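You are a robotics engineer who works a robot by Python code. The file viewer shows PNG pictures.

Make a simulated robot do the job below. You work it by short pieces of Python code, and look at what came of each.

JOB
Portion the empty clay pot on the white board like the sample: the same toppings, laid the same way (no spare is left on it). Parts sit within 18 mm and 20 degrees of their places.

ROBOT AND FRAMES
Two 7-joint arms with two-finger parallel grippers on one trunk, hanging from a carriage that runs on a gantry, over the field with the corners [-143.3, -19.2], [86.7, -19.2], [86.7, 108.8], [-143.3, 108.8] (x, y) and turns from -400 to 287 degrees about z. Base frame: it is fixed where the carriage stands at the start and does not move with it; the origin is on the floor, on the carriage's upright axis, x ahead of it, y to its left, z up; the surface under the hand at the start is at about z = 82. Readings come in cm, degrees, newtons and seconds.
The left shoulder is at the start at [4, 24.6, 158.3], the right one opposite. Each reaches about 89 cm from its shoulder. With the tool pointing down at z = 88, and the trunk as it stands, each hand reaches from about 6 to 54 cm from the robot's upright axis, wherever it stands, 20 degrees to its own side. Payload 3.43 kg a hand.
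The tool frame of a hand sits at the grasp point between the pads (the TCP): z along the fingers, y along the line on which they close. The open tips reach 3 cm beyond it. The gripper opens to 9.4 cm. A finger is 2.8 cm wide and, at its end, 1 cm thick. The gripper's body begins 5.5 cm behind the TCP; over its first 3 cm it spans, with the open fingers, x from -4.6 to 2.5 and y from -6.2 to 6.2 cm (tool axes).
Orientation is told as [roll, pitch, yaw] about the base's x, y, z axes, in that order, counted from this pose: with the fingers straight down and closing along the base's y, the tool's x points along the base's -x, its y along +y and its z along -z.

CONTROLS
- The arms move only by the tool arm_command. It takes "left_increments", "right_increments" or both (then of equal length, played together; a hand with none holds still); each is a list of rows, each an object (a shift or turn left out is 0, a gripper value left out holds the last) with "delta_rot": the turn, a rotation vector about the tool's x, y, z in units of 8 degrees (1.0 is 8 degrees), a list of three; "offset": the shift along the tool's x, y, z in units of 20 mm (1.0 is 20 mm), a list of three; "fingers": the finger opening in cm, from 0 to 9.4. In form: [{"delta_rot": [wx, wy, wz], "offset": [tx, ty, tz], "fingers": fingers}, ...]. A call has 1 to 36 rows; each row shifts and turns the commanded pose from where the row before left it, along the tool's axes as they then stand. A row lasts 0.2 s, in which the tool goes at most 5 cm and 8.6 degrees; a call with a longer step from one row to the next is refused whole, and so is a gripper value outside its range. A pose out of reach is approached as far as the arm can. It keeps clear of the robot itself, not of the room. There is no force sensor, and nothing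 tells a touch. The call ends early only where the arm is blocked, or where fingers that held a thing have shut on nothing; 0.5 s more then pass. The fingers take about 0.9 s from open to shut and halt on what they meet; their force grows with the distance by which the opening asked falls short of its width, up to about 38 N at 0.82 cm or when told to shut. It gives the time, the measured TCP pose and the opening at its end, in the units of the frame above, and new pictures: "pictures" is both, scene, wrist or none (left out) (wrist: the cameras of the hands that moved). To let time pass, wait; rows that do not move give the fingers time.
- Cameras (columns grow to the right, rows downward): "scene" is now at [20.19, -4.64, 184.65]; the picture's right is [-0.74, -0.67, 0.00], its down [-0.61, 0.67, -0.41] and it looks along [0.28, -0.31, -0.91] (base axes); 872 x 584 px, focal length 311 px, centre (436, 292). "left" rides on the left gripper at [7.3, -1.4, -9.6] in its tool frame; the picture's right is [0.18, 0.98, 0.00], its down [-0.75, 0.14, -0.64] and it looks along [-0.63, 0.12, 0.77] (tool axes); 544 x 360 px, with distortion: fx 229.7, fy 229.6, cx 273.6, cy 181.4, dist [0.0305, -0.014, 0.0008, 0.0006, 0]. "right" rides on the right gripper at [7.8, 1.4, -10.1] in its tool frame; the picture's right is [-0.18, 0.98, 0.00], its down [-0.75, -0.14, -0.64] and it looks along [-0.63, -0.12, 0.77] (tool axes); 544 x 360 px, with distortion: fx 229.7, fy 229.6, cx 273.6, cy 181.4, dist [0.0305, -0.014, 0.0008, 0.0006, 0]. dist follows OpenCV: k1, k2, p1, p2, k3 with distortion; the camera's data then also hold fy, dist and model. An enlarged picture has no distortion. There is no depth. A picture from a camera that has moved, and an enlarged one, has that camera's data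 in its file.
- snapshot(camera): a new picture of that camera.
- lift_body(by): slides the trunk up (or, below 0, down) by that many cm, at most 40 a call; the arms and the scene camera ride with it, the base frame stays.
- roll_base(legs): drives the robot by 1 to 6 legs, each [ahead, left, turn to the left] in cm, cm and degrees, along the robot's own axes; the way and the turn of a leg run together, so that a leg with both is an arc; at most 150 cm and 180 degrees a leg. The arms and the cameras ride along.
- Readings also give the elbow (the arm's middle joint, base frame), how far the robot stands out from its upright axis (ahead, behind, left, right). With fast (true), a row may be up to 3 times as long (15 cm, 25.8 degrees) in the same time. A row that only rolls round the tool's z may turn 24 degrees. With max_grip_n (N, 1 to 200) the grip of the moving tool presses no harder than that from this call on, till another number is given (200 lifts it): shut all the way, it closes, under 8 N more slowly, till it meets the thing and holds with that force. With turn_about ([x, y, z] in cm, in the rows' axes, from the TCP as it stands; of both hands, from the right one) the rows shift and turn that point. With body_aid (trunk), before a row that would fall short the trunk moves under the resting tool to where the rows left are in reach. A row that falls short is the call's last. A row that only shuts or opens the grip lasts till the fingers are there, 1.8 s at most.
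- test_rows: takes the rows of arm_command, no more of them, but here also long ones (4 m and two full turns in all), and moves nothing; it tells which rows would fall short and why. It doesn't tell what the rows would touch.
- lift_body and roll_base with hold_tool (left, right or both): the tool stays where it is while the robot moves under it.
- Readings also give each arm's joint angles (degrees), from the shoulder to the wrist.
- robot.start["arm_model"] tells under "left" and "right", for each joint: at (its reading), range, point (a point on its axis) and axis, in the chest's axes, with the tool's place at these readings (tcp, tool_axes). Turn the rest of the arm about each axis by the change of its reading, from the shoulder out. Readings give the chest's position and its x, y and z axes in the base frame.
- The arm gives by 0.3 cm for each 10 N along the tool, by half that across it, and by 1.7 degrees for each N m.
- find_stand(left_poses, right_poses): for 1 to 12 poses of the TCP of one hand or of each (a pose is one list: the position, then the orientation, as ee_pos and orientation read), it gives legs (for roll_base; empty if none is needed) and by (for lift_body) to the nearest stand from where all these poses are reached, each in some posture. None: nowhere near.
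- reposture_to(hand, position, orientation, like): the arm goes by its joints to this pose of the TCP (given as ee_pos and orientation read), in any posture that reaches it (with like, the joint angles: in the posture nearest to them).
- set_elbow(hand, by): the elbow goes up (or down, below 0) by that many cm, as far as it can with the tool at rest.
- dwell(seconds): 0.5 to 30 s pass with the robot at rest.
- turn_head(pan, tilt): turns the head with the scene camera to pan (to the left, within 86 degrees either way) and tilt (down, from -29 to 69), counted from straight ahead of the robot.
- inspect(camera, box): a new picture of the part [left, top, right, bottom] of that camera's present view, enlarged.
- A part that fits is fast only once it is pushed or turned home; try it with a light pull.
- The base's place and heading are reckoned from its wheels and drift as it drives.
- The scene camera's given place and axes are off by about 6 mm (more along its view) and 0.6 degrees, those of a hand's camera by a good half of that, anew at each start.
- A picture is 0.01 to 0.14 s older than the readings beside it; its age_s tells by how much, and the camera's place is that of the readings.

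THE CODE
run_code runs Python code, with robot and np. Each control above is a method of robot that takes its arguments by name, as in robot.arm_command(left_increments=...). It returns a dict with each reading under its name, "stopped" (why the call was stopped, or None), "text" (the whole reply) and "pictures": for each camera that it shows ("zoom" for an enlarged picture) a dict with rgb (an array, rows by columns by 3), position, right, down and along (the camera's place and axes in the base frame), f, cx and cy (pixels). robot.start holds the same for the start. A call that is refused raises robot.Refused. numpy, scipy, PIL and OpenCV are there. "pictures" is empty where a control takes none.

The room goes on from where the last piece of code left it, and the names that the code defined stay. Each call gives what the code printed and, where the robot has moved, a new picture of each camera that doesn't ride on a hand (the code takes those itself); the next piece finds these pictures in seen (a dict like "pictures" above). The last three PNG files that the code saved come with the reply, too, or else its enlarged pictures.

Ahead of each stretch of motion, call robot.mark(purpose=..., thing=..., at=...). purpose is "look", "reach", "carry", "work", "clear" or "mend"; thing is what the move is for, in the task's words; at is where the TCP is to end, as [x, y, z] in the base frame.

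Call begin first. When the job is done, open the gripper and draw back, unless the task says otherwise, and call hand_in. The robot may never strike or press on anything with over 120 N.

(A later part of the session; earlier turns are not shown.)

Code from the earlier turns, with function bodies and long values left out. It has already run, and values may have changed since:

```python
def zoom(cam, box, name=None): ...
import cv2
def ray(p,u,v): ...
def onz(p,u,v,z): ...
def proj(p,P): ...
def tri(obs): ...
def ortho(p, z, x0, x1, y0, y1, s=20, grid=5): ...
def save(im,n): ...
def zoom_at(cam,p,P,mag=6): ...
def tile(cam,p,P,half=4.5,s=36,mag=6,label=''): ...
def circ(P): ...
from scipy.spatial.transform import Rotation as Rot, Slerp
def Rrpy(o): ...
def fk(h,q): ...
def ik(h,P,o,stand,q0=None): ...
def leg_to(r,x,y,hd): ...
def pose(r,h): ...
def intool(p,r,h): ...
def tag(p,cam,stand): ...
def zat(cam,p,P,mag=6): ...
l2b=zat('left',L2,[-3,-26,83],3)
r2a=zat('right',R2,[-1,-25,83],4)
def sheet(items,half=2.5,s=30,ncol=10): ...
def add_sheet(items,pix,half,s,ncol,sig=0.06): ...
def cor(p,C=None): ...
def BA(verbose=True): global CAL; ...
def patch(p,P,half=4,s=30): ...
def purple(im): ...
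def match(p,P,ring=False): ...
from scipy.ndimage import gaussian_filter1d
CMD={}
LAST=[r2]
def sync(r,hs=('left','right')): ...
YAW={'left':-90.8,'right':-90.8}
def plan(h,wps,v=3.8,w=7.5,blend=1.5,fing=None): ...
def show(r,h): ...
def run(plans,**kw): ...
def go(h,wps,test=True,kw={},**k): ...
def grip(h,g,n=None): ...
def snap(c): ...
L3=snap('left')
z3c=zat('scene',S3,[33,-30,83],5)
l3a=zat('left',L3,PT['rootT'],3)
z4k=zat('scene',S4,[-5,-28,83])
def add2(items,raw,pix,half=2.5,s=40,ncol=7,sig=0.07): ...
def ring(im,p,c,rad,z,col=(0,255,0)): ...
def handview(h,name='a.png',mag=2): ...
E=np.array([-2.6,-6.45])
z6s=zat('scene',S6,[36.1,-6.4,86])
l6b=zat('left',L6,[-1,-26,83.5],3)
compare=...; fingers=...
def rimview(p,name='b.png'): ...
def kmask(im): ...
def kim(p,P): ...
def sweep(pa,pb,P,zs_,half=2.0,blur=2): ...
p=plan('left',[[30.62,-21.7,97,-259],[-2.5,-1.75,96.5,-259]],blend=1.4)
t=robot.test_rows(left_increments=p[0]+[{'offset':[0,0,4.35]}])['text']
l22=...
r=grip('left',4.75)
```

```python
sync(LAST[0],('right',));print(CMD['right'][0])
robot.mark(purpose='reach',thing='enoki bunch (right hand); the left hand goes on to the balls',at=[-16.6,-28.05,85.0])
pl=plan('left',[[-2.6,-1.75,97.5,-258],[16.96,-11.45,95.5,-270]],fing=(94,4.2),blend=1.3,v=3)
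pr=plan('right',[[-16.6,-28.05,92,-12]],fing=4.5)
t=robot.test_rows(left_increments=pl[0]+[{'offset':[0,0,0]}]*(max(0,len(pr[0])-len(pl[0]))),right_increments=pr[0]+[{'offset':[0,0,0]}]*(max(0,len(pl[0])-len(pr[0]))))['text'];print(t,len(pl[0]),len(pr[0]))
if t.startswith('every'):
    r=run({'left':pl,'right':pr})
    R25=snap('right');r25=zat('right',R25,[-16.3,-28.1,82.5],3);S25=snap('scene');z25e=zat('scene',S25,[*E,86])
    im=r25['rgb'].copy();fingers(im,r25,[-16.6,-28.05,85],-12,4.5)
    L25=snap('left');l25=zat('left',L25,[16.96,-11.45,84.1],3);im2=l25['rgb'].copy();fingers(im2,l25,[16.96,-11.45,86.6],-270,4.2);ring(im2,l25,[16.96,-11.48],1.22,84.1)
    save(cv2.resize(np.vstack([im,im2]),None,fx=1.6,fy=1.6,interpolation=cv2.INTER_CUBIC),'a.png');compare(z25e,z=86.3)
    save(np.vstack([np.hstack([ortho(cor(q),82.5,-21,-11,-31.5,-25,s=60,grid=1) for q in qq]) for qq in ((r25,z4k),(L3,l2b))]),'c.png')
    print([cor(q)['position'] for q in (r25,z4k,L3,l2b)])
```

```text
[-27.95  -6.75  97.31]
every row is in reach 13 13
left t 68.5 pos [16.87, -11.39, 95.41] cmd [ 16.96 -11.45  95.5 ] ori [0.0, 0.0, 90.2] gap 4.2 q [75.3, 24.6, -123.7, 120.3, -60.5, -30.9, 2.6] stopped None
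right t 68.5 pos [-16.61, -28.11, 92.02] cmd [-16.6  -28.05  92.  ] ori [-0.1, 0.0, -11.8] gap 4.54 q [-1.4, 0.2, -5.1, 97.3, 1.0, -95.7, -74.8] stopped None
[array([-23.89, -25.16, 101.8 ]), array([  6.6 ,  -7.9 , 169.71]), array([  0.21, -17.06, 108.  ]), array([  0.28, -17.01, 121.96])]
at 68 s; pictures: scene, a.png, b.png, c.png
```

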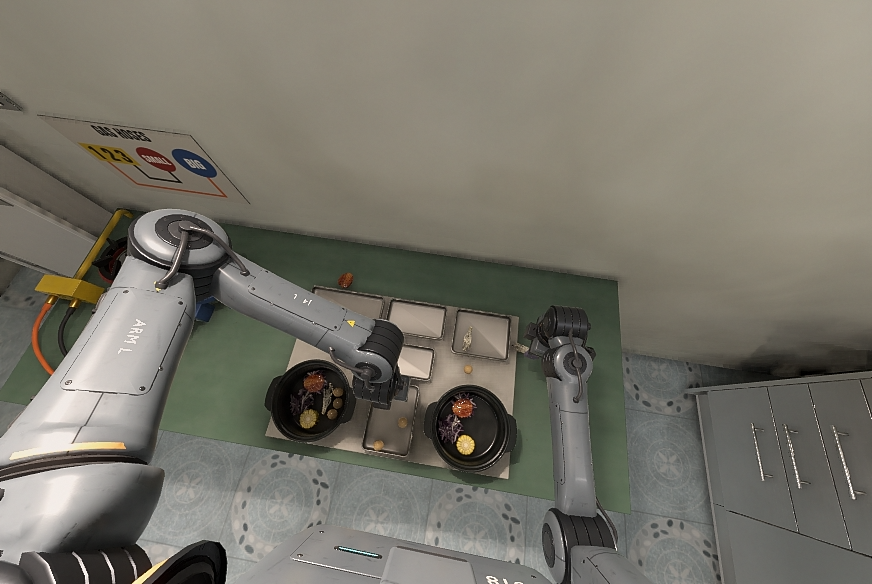

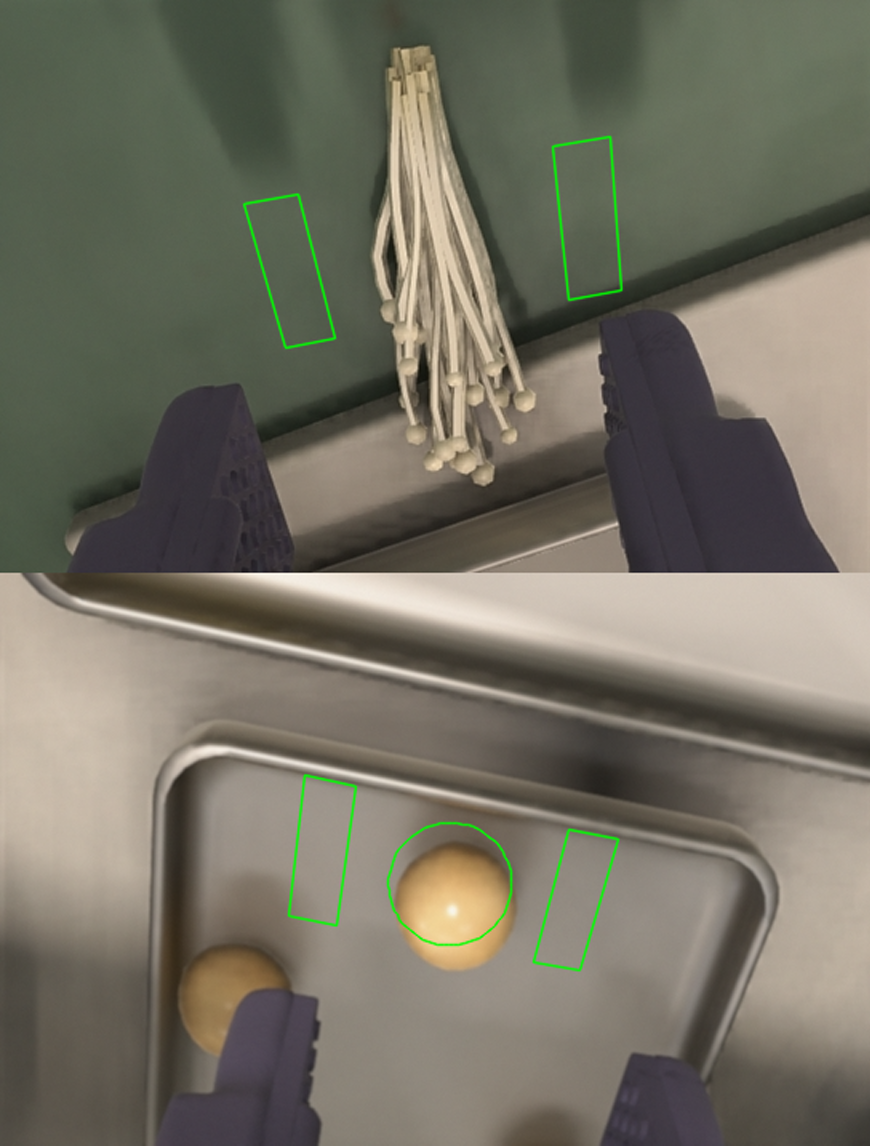

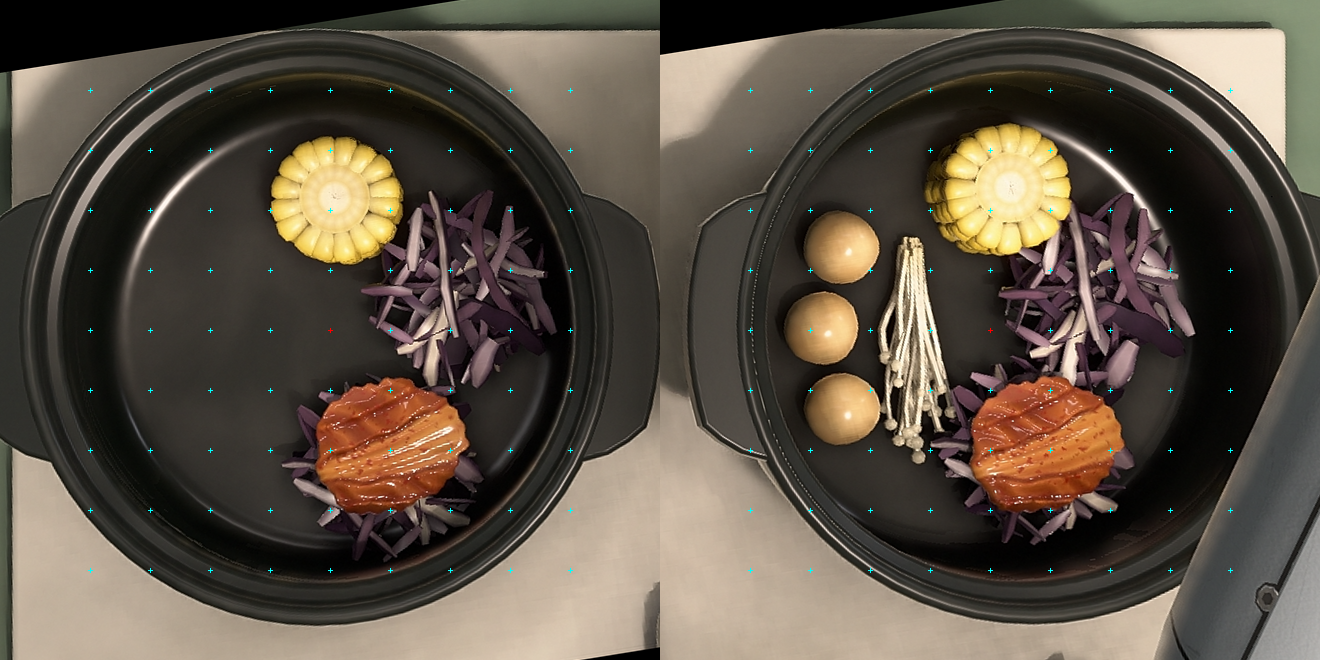

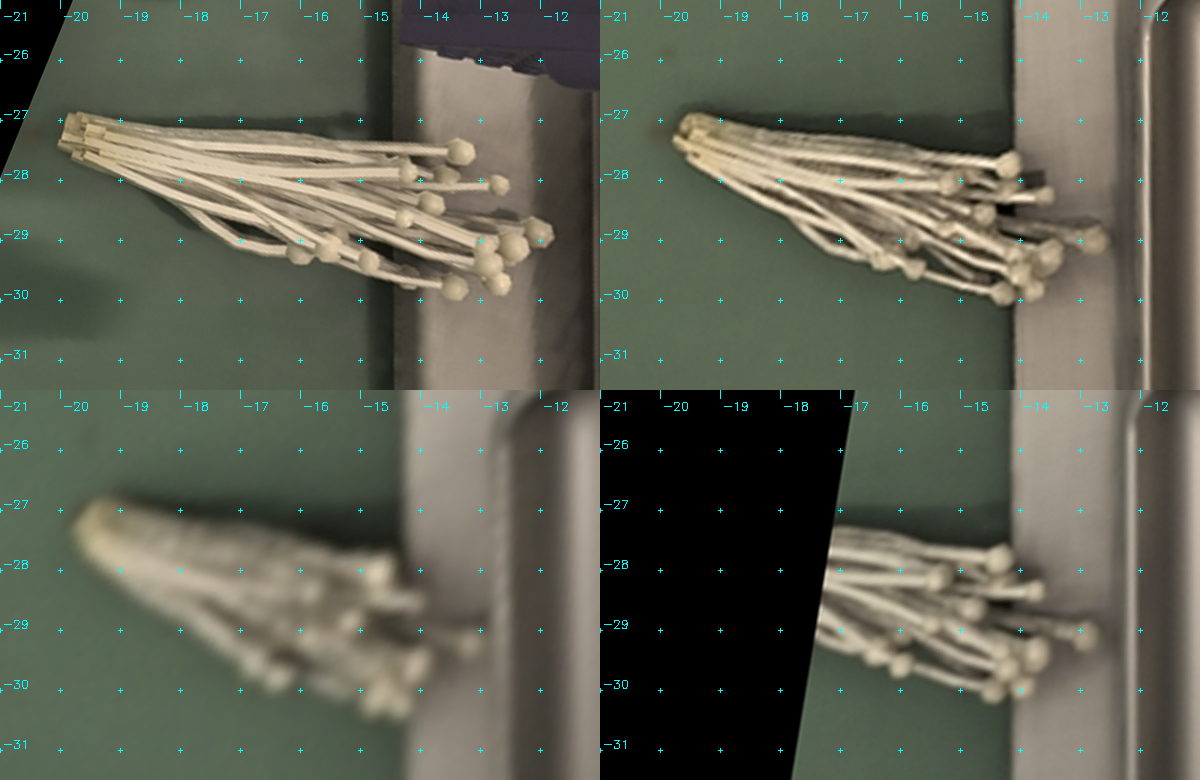

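```python
def ob(q,x0,y1,s,z,px,py):
    c=cor(q);u,v=proj(c,[x0+px/s,y1-py/s,z]);return (c,u,v)
for n,a,b,c in [('tip',(537,234),(496,240),(467,253)),('a',(461,152),(409,164),(379,177)),('b',(454,288),(403,293),(374,314)),('c',(406,172),(347,186),None),('root',(66,133),(81,133),(82,132))]:
    o=[ob(r25,-21,-25,60,82.5,*a),ob(z4k,-21,-25,60,82.5,*b)]
    print(n,tri(o),tri(o+[ob(L3,-21,-25,60,82.5,*c)]) if c else '')
save(np.hstack([ortho(cor(q),83.6,-2.5,2.5,-33.5,-23.5,s=70,grid=1) for q in (z4k,l3a,r2a,l6b)]),'a.png')
print([cor(q)['position'] for q in (z4k,l3a,r2a,l6b)])
```

```text
tip (array([-12.55, -28.77,  83.33]), [0.03, 0.03]) (array([-12.61, -28.74,  83.48]), [0.04, 0.1, 0.07])
a (array([-13.92, -27.44,  83.63]), [0.04, 0.04]) (array([-13.95, -27.43,  83.7 ]), [0.04, 0.05, 0.03])
b (array([-14.02, -29.57,  83.6 ]), [0.03, 0.03]) (array([-14.04, -29.57,  83.68]), [0.06, 0.04, 0.05])
c (array([-14.89, -27.73,  83.84]), [0.05, 0.05]) 
root (array([-19.8 , -27.29,  82.04]), [0.03, 0.03]) (array([-19.8 , -27.28,  82.22]), [0.05, 0.06, 0.04])
[array([  6.6 ,  -7.9 , 169.71]), array([  0.21, -17.06, 108.  ]), array([-26.5 ,   0.99, 121.19]), array([  8.62,  -1.06, 106.18])]
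at 68 s; pictures: a.png
```

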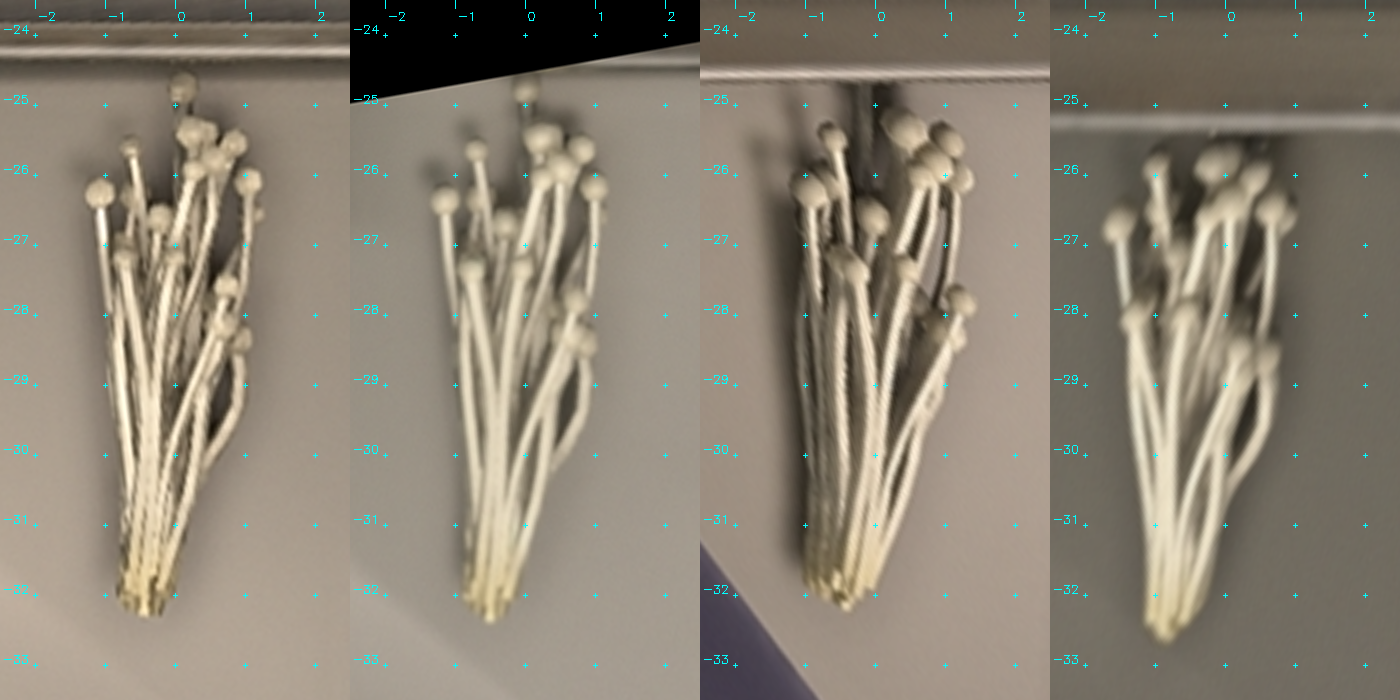

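```python
TILT={'left':0.,'right':0.}
def plan(h,wps,v=3.8,w=7.5,blend=1.5,fing=None):
    p0,R0_=CMD[h];W=np.array([[*p0,YAW[h],TILT[h]]]+[(list(a)+[0])[:5] for a in wps],float)
    seg=np.maximum(np.linalg.norm(np.diff(W[:,:3],axis=0),axis=1),np.linalg.norm(np.diff(W[:,3:],axis=0),axis=1)*v/w)+1e-6
    S=np.r_[0,np.cumsum(seg)];ss=np.linspace(0,S[-1],801)
    D=np.stack([np.interp(ss,S,W[:,k]) for k in range(5)],1)
    if len(wps)>1:
        X=np.vstack([2*D[0]-D[:0:-1],D,2*D[-1]-D[-2::-1]]);D=gaussian_filter1d(X,min(blend/(ss[1]),190),axis=0)[800:1601]
    n=max(int(np.ceil(S[-1]/v+2.0)),2)
    sp=np.minimum(1,np.minimum(np.arange(1,n+1)*0.4,np.arange(n,0,-1)*0.3));u=np.cumsum(sp)/sp.sum()*S[-1]
    Q=np.stack([np.interp(u,ss,D[:,k]) for k in range(5)],1);Q[-1]=W[-1]
    rows=[];p,R=p0,R0_
    for q in Q:
        Rn=Rrpy([0,0,q[3]])@Rot.from_euler('y',q[4],degrees=True).as_matrix()
        rows.append({'offset':(R.T@(q[:3]-p)/2).tolist(),'delta_rot':(np.degrees(Rot.from_matrix(R.T@Rn).as_rotvec())/8).tolist()});p,R=q[:3],Rn
    if fing is not None:
        zmin,g=fing if isinstance(fing,tuple) else (-1,fing)
        rows[int(np.argmax(Q[:,2]>zmin))]['fingers']=float(g)
    return rows,(p.copy(),R),float(Q[-1,3]),Q
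_run=run
def run(plans,**kw):
    r=_run(plans,**kw)
    for h,p in plans.items(): TILT[h]=float(p[3][-1,4])
    return r
p=plan('right',[[-17.75,-27.85,88.3,-11.5,-13],[-17.1,-27.88,85.35,-11.5,-13]],v=2.2,blend=0.8)
t=robot.test_rows(right_increments=p[0])['text'];print(t,p[1][1])
if t.startswith('every'):
    r=run({'right':p})
    R26,r26=handview('right','a.png')
    r=grip('right',0,6);rE=r
    R27,r27=handview('right','b.png')
```

```text
every row is in reach [[-0.95  0.2   0.22]
 [ 0.19  0.98 -0.04]
 [-0.22  0.   -0.97]]
right t 70.5 pos [-17.09, -27.76, 85.43] cmd [-17.1  -27.88  85.35] ori [-0.3, -13.1, -11.3] gap 4.54 q [0.1, -10.8, 18.7, 86.0, -25.9, -83.7, -72.5] stopped None
right t 73.7 pos [-17.12, -27.75, 85.43] cmd [-17.1  -27.88  85.35] ori [-0.3, -13.1, -11.3] gap 1.42 q [0.1, -10.8, 18.7, 86.0, -25.9, -83.7, -72.5] stopped None
at 74 s; pictures: scene, a.png, b.png
```

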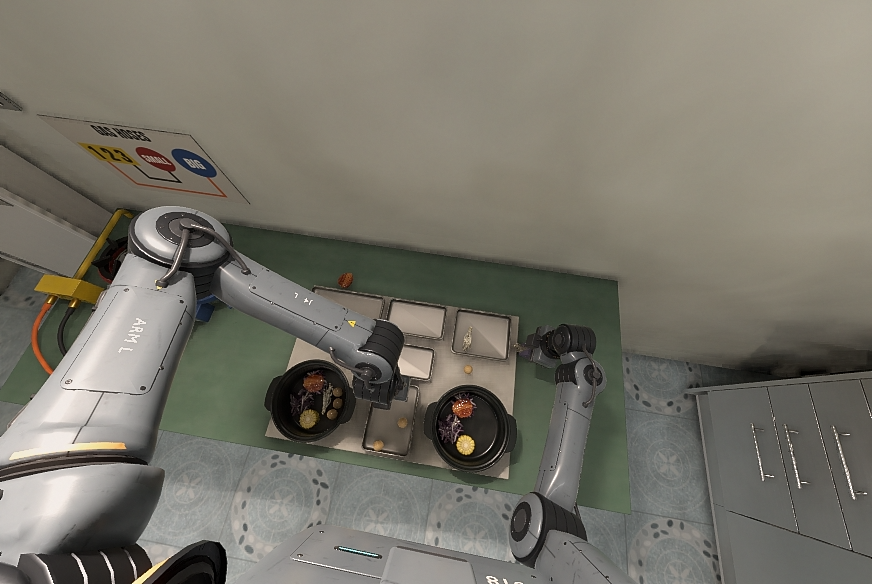

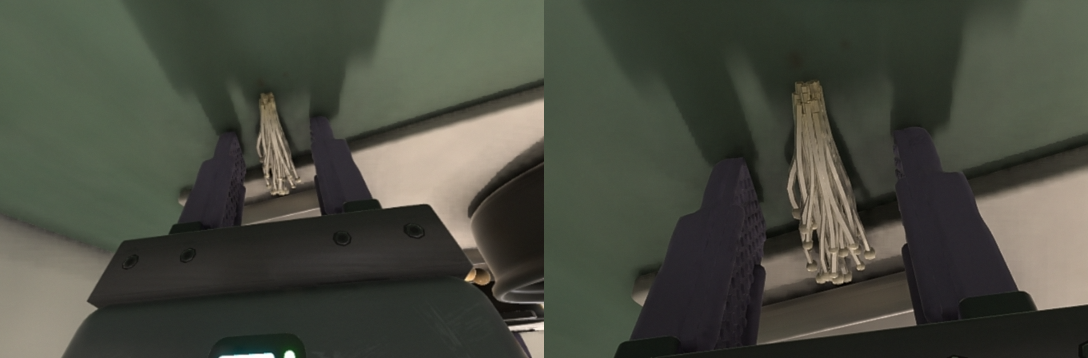

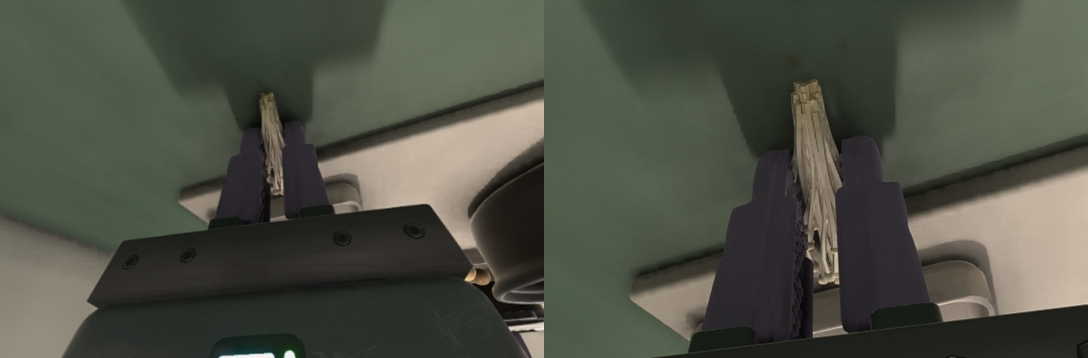

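```python
robot.mark(purpose='carry',thing='enoki bunch',at=[E[0]-1.7,E[1]-0.5,86.85])
p=plan('right',[[-17.5,-27.5,91,-14,-11],[-11.5,-18,96,-52,-4],[E[0]-1.7,E[1]-0.5,95.3,-89,0]],v=3.3,blend=1.3)
t=robot.test_rows(right_increments=p[0]+[{'offset':[0,0,4.2]}])['text'];print(t)
if t.startswith('every'):
    r=run({'right':p})
    R28=snap('right');r28=zat('right',R28,[E[0],E[1]+1,87],1.6)
    im=r28['rgb'].copy();fingers(im,r28,[*r['right_ee_pos'][:2],86.85],-89,2.0);ring(im,r28,E+[0.2,4.5],2.1,86.3);ring(im,r28,E,9.43,90)
    save(cv2.resize((255*(im/255.)**0.75).astype(np.uint8),None,fx=2,fy=2,interpolation=cv2.INTER_CUBIC),'a.png');rimview(r28)
    print('corn',sweep(z25e,r28,[*(E+[0.2,4.5]),86.3],[86,86.3,86.6],half=2.3))
    print('A',sweep(z25e,r28,[1.83,-5.07,85.4],[85.1,85.4,85.7],half=1.8))
```

```text
right hand would fall short: row 13, 14 (row 13: joint 5, 7 at its end (1 is at the shoulder); short by 1.2 cm and 3.0 degrees; another posture of the arm reaches the last pose; with body_aid the robot looks for a place from which the rows are in reach)
at 74 s; pictures: scene
```

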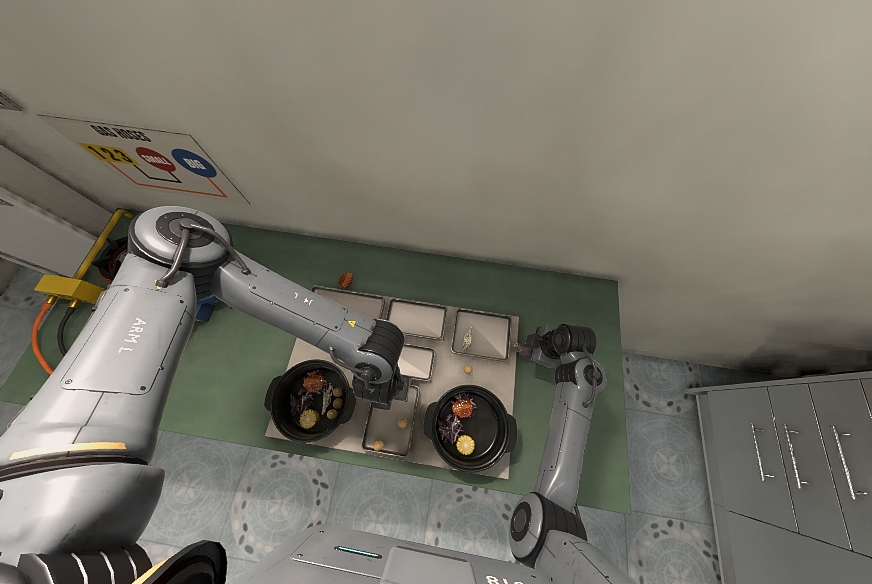

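```python
tx,ty=E[0]-1.7,E[1]-0.5
cands={
'low':[[-17.5,-27.5,90,-14,-11],[-12.5,-19,94.8,-52,-4],[tx,ty,94.6,-89,0]],
'turnfirst':[[-17.5,-27.5,89,-14,-11],[-15,-21,95,-89,0],[tx,ty,94.8,-89,0]],
'side':[[-17.5,-27.5,89,-14,-11],[-17,-14,95.2,-70,0],[tx,ty,94.8,-89,0]],
'front':[[-17.5,-27.5,90,-14,-11],[-6,-22,95.2,-70,0],[tx,ty,94.8,-89,0]],
'level':[[-17.5,-27.5,90,-14,0],[-11.5,-18,95.2,-52,0],[tx,ty,94.8,-89,0]],
}
PP={}
for k,w in cands.items():
    PP[k]=plan('right',w,v=3.3,blend=1.3);print(k,len(PP[k][0]),robot.test_rows(right_increments=PP[k][0]+[{'offset':[0,0,2]}]*2)['text'])
st=(5.17,14.11,-90.85,144.4);q=np.array(LAST[0]['right_joint angles'])
for a in PP['level'][3]:
    q,e,el=ik('right',a[:3],[0,a[4],a[3]],st,q);print(a,q.round(0),round(e,2),el.round(0))
```

```text
low 14 right hand would fall short: row 13, 14 (row 13: joint 5, 7 at its end (1 is at the shoulder); short by 0.7 cm and 2.0 degrees; another posture of the arm reaches the last pose; with body_aid the robot looks for a place from which the rows are in reach)
turnfirst 19 every row is in reach
side 16 every row is in reach
front 16 every row is in reach
level 14 every row is in reach
[-17.19 -27.8   86.38 -12.06 -10.11] [ -1.  -8.  14.  88. -26. -85. -67.] 0.0 [-15.   8. 111.]
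[-17.35 -27.61  88.43 -13.24  -4.42] [ -1.  -4.   7.  91. -28. -89. -57.] 0.0 [-17.   8. 111.]
[-16.99 -26.71  90.35 -17.14  -0.24] [ -2.  -2.   3.  96. -29. -93. -47.] 0.0 [-18.   9. 110.]
[-15.87 -24.93  91.41 -24.29  -0.  ] [ -5.  -3.   2. 100. -30. -96. -39.] 0.0 [-18.  10. 110.]
[-14.71 -23.09  92.41 -31.65   0.  ] [ -8.  -4.   1. 104. -31. -97. -30.] 0.0 [-17.  12. 111.]
[-13.55 -21.25  93.42 -39.     0.  ] [-11.  -5.  -0. 109. -32. -99. -21.] 0.0 [-17.  14. 111.]
[-12.39 -19.41  94.42 -46.35   0.  ] [ -14.   -5.   -2.  112.  -32. -100.  -12.] 0.0 [-16.  16. 111.]
[-11.15 -17.47  95.11 -53.7    0.  ] [ -17.   -5.   -4.  116.  -33. -101.   -2.] 0.0 [-16.  17. 111.]
[ -9.74 -15.29  95.1  -61.06   0.  ] [ -20.   -4.   -7.  118.  -35. -100.   10.] 0.0 [-17.  19. 112.]
[ -8.31 -13.1   95.02 -68.41   0.  ] [ -23.   -2.  -10.  120.  -37. -100.   23.] 0.0 [-18.  21. 112.]
[ -6.88 -10.9   94.94 -75.76   0.  ] [-25.  -0. -14. 121. -39. -99.  36.] 0.0 [-19.  22. 112.]
[ -5.59  -8.93  94.87 -82.38   0.  ] [-26.   2. -17. 122. -42. -99.  49.] 0.0 [-20.  23. 113.]
[ -4.73  -7.61  94.82 -86.79   0.  ] [-27.   4. -20. 123. -43. -98.  58.] 0.0 [-20.  23. 113.]
[ -4.3   -6.95  94.8  -89.     0.  ] [-27.   4. -21. 123. -44. -98.  62.] 0.0 [-21.  23. 113.]
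at 74 s; pictures: scene
```

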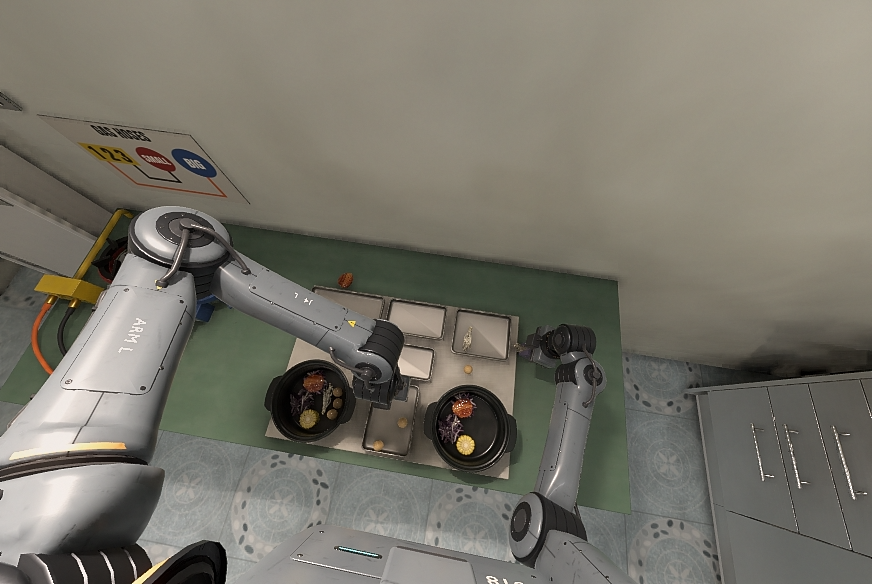

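```python
for k in ('level','side','front','turnfirst'):
    for nm,ex in (('yaw-',[{'delta_rot':[0,0,1]}]*12),('down,yaw-',[{'offset':[0,0,2]}]*2+[{'delta_rot':[0,0,1]}]*12)):
        print(k,len(PP[k][0]),nm,robot.test_rows(right_increments=PP[k][0]+ex)['text'][:170])
```

```text
level 14 yaw- every row is in reach
level 14 down,yaw- every row is in reach
side 16 yaw- every row is in reach
side 16 down,yaw- every row is in reach
front 16 yaw- every row is in reach
front 16 down,yaw- every row is in reach
turnfirst 19 yaw- every row is in reach
turnfirst 19 down,yaw- every row is in reach
at 74 s; pictures: scene
```

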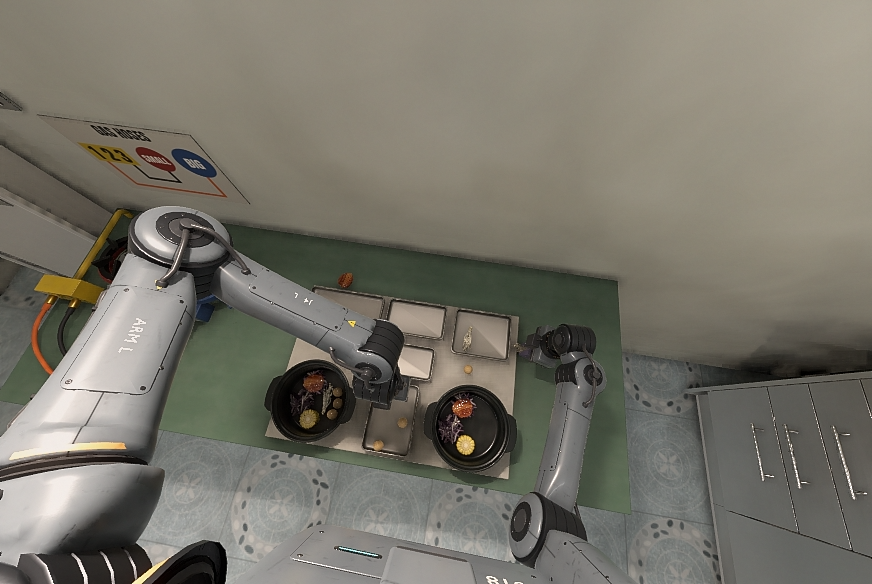

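```python
p=plan('right',[[-17.5,-27.5,90,-14,0],[-14.5,-16,95.3,-60,0],[tx,ty,95,-89,0]],v=3.3,blend=1.5)
t=robot.test_rows(right_increments=p[0]+[{'offset':[0,0,2]}]*2+[{'delta_rot':[0,0,1]}]*6)['text'];print(t)
if t.startswith('every'):
    r=run({'right':p});print(r['right_elbow'])
    R28=snap('right');r28=zat('right',R28,[E[0],E[1]+1,87],1.6)
    im=r28['rgb'].copy();fingers(im,r28,[*r['right_ee_pos'][:2],86.85],-89,2.0);ring(im,r28,E+[0.2,4.5],2.1,86.3);ring(im,r28,E,9.43,90)
    save(cv2.resize((255*(im/255.)**0.75).astype(np.uint8),None,fx=2,fy=2,interpolation=cv2.INTER_CUBIC),'a.png');rimview(r28)
    print('corn',sweep(z25e,r28,[*(E+[0.2,4.5]),86.3],[86,86.3,86.6],half=2.3))
    print('A',sweep(z25e,r28,[1.83,-5.07,85.4],[85.1,85.4,85.7],half=1.8))
```

```text
every row is in reach
right t 77.2 pos [-4.35, -6.91, 95.02] cmd [-4.3  -6.95 95.  ] ori [-0.1, 0.0, -89.0] gap 1.42 q [-19.3, 20.9, -42.8, 124.8, 9.6, -96.6, 35.4] stopped None
[-29.08, 18.94, 113.1]
corn [(86, 0.95, -0.23, 0.0), (86.3, 0.94, -0.27, 0.07), (86.6, 0.94, -0.3, 0.13)]
A [(85.1, 0.86, -0.07, 0.03), (85.4, 0.85, -0.17, 0.1), (85.7, 0.85, -0.23, 0.2)]
at 77 s; pictures: scene, a.png, b.png
```

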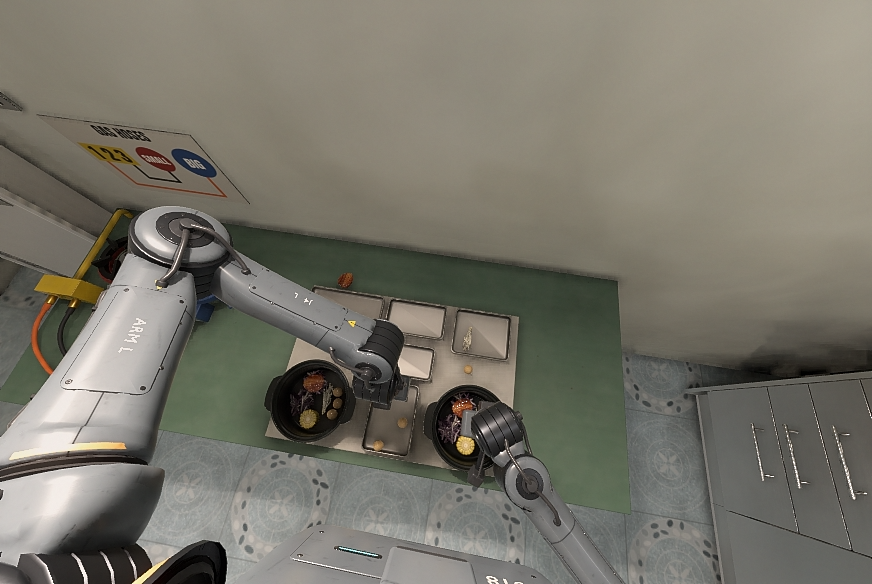

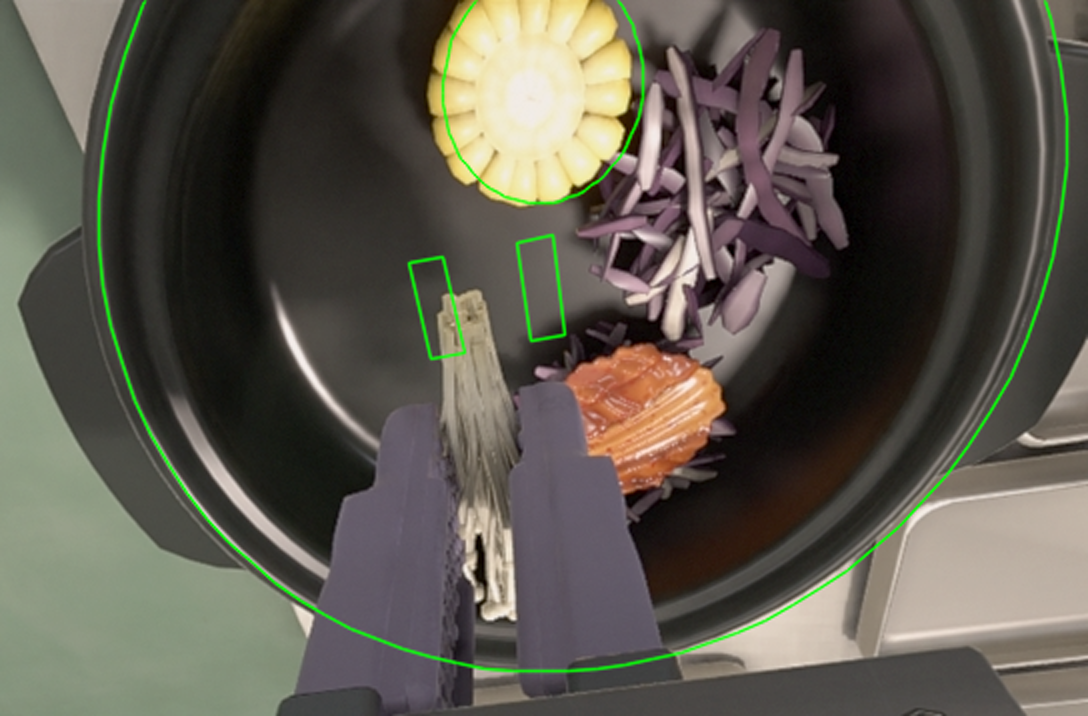

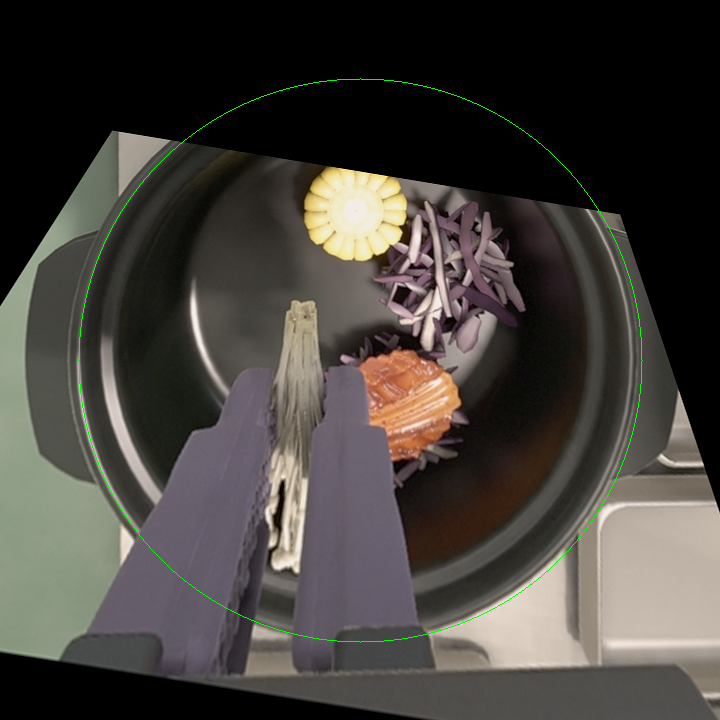

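```python
root=onz(cor(r28),463/2,305/2,95.02-2.62)-np.array(r['right_ee_pos']);print(root)
yy_=E[1]+0.08+2.9-root[1];print(yy_)
r=go('right',[[-4.52,yy_,86.85,-89]],v=2.5)
R29,r29=handview('right','a.png')
robot.mark(purpose='clear',thing='enoki bunch',at=[-4.52,yy_,96])
r=grip('right',2.05)
R30,r30=handview('right','b.png')
```

```text
[ 0.07  3.03 -2.62]
-6.50497874810177
right t 78.9 pos [-4.36, -6.71, 87.72] cmd [-4.52 -6.5  86.85] ori [0.2, 0.0, -89.0] gap 1.47 q [-21.4, 18.0, -40.4, 112.9, 9.1, -85.1, 32.8] stopped None
t: 78.9
left_ee_pos: [16.78, -11.42, 95.31]
left_orientation: [0.0, 0.1, 90.3]
left_finger_gap: 4.2
left_joint angles: [76.0, 24.1, -124.5, 120.4, -59.9, -30.7, 3.0]
left_elbow: [41.07, -21.16, 135.01]
right_ee_pos: [-4.36, -6.71, 87.72]
right_orientation: [0.2, 0.0, -89.0]
right_finger_gap: 1.47
right_joint angles: [-21.4, 18.0, -40.4, 112.9, 9.1, -85.1, 32.8]
right_elbow: [-27.4, 20.32, 113.04]
right joints allow a turn about the tool's z of: [190.0, -360.0]
trunk travel left (down, up): [-59.6, 18.5]
robot x, y, heading: [5.62, 13.89, -90.7]
stands out: [42.4, 13.3, 43.7, 40.7]
chest position: [5.29, 14.01, 144.4]
chest axes: [[-0.0148, -0.9999, 0.0005], [0.9999, -0.0148, -0.0004], [0.0004, 0.0005, 1.0]]
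head pan, tilt: [10.1, 68.7]
Traceback (most recent call last):
  File "code42", line 3, in <module>
    r=go('right',[[-4.52,yy_,86.85,-89]],v=2.5)
  File "code15", line 43, in go
    return run({h:p},**kw)
  File "code37", line 22, in run
    r=_run(plans,**kw)
  File "code15", line 39, in run
    print(r['text']);raise RuntimeError('off plan')
                     ^^^^^^^^^^^^^^^^^^^^^^^^^^^^^^
RuntimeError: off plan
at 79 s; pictures: scene
```

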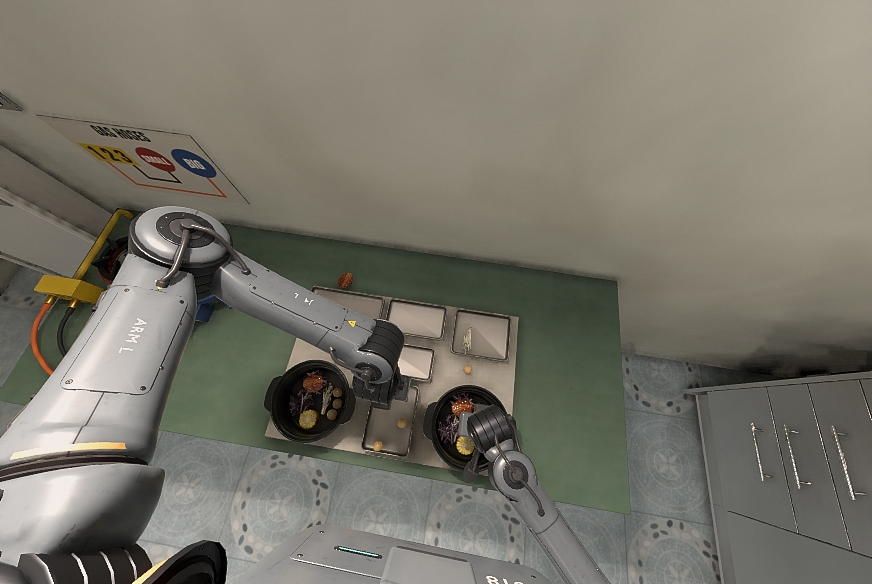

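```python
R29,r29=handview('right','a.png')
S29=snap('scene');z29e=zat('scene',S29,[*E,86]);compare(z29e,z=86.3)
save(cv2.resize(np.hstack([R28['rgb'],R29['rgb']]),None,fx=1.4,fy=1.4,interpolation=cv2.INTER_CUBIC),'c.png')
```

```text
at 79 s; pictures: a.png, b.png, c.png
```

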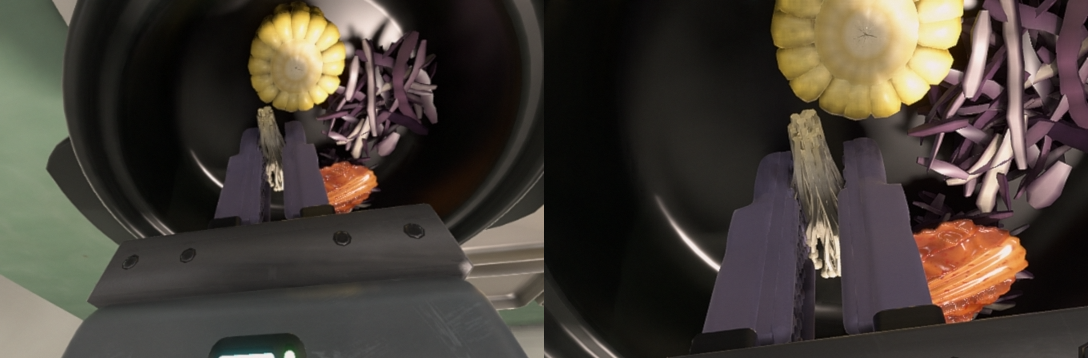

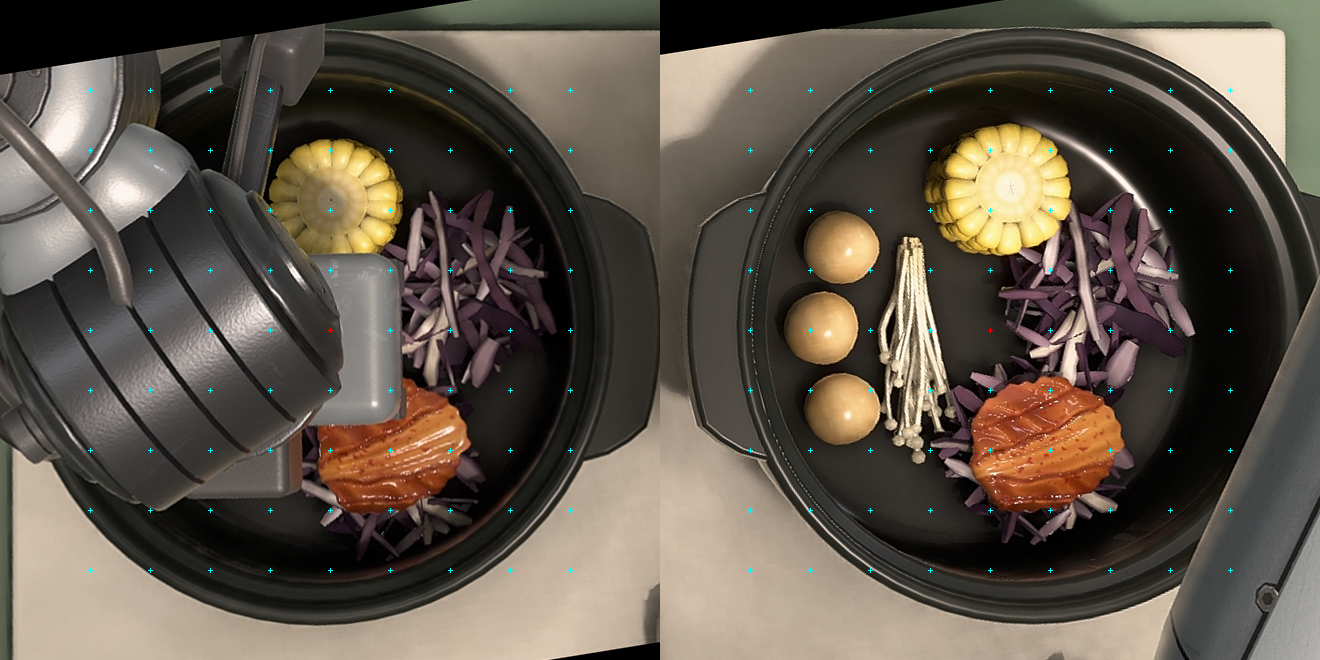

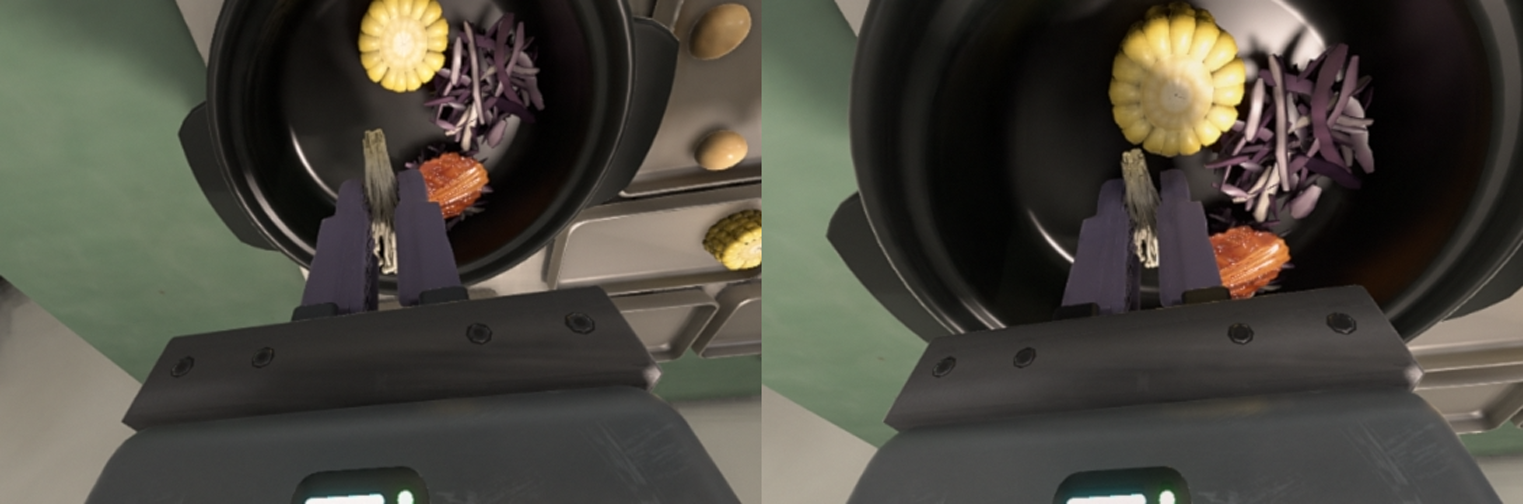

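```python
def up(p,box,k=4):
    return cv2.resize(p['rgb'][box[1]:box[3],box[0]:box[2]],None,fx=k,fy=k,interpolation=cv2.INTER_CUBIC)
save(np.hstack([up(r25,(215,10,345,320),3),up(r26,(215,10,345,320),3),up(r27,(215,10,345,320),3),up(r29,(215,10,345,320),3)]),'a.png')
print('corn now',sweep(z25e,z29e,[*(E+[0.2,4.5]),86.3],[86.3],half=1.6), 'hand',sweep(z29e,R29,[*(E+[0.2,4.5]),86.3],[86.3],half=1.6),sweep(z25e,R29,[1.83,-5.07,85.4],[85.1,85.4,85.7],half=1.8))
```

```text
corn now [(86.3, 0.47, 0.37, 0.4)] hand [(86.3, 0.97, -0.13, 0.1)] [(85.1, 0.75, 0.13, 0.03), (85.4, 0.76, 0.0, 0.17), (85.7, 0.77, -0.13, 0.3)]
at 79 s; pictures: a.png
```

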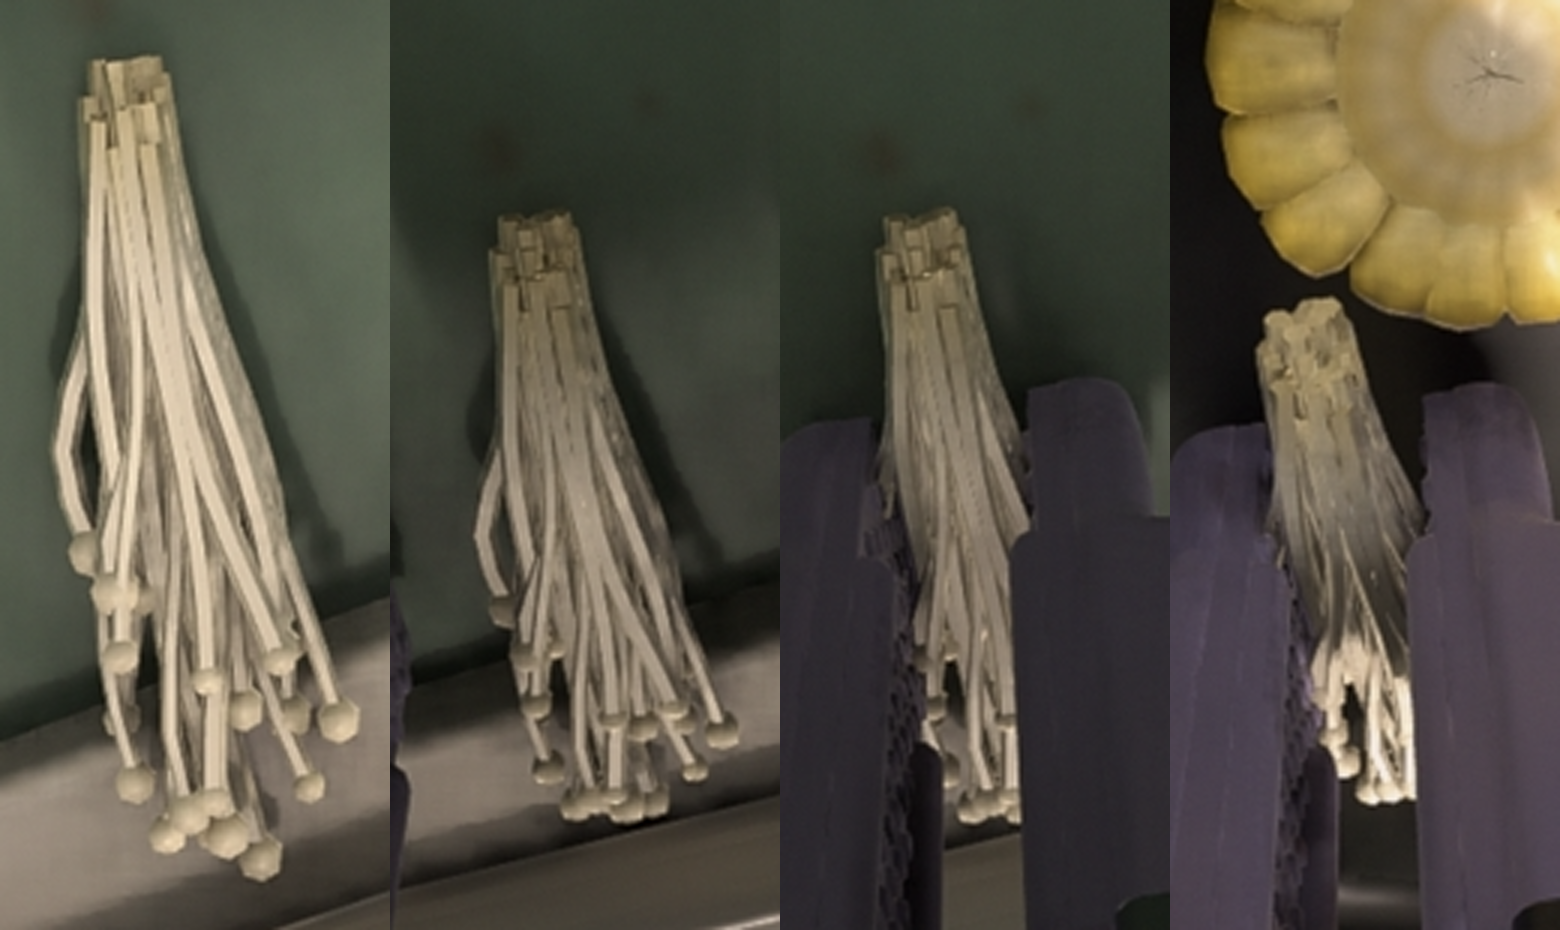

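```python
def U(p,x,y): return (cor(p),215+(x%390)/3,10+y/3)
tE,RE=pose(rE,'right')
for n,a,b in [('rootlow',(125,60),(535,214)),('roottop',(128,140),(540,300)),('a',(338,720),(721,729)),('b',(134,783),(548,770)),('tip',(260,858),(655,805))]:
    X,e=tri([U(r25,*a),U(r26,*b)]);print(n,X,e,'tool',RE.T@(X-tE))
t9,R9=pose(LAST[0],'right')
for n,pp,px,(t_,R_) in [('root before',r27,(920,250),(tE,RE)),('root now',r29,(1305,345),(t9,R9)),('b before',r27,(945,770),(tE,RE)),('b now',r29,(1346,762),(t9,R9))]:
    o,d=ray(*U(pp,*px));o=R_.T@(o-t_);d=R_.T@d
    print(n,[ (o+d*(z-o[2])/d[2]).round(2).tolist() for z in (0.5,1,1.5,2,2.5,3,3.5)])
print('corn centre',onz(cor(r29),215+(1490-1170)/3,10+74/3,86.3)-t9)
```

```text
rootlow [-19.91 -27.12  82.42] [0.04, 0.04] tool [3.46 0.08 2.28]
roottop [-19.44 -27.28  82.96] [0.04, 0.04] tool [2.86 0.01 1.87]
a [-14.12 -27.33  83.96] [0.02, 0.02] tool [-2.45  1.01  2.07]
b [-14.22 -29.4   83.98] [0.03, 0.03] tool [-2.75 -1.04  2.13]
tip [-12.87 -28.57  83.88] [0.05, 0.05] tool [-3.86  0.05  2.49]
root before [[3.82, 0.25, 0.5], [3.64, 0.2, 1.0], [3.45, 0.14, 1.5], [3.27, 0.09, 2.0], [3.09, 0.04, 2.5], [2.91, -0.01, 3.0], [2.73, -0.06, 3.5]]
root now [[3.16, 0.07, 0.5], [2.94, 0.01, 1.0], [2.73, -0.05, 1.5], [2.51, -0.11, 2.0], [2.3, -0.17, 2.5], [2.09, -0.23, 3.0], [1.87, -0.29, 3.5]]
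b before [[-1.36, -0.57, 0.5], [-1.79, -0.66, 1.0], [-2.22, -0.75, 1.5], [-2.65, -0.84, 2.0], [-3.09, -0.93, 2.5], [-3.52, -1.02, 3.0], [-3.95, -1.11, 3.5]]
b now [[-1.18, -0.42, 0.5], [-1.6, -0.51, 1.0], [-2.02, -0.59, 1.5], [-2.45, -0.68, 2.0], [-2.87, -0.76, 2.5], [-3.29, -0.85, 3.0], [-3.71, -0.93, 3.5]]
corn centre [ 1.71  4.65 -1.42]
at 79 s; pictures: none, as the robot has not moved
```

```python
TILT['right']=0.
robot.mark(purpose='mend',thing='enoki bunch caught on the corn',at=[-4.8,-7.05,86.9])
r=go('right',[[-4.5,-6.6,88.5,-89],[-4.8,-7.05,88.8,-89]],v=1.5,blend=0.3)
R31,r31=handview('right','a.png')
print(sweep(z29e,R31,[*(E+[0.2,4.5]),86.3],[86.3],half=1.6),sweep(z25e,R31,[1.83,-5.07,85.4],[85.4],half=1.8))
```

```text
right t 80.2 pos [-4.73, -7.03, 88.99] cmd [-4.8  -7.05 88.8 ] ori [0.0, -0.1, -89.1] gap 1.48 q [-21.4, 18.7, -40.1, 115.2, 9.2, -87.0, 32.6] stopped None
[(86.3, 0.8, -0.6, 0.3)] [(85.4, 0.78, -0.03, 0.23)]
at 80 s; pictures: scene, a.png
```

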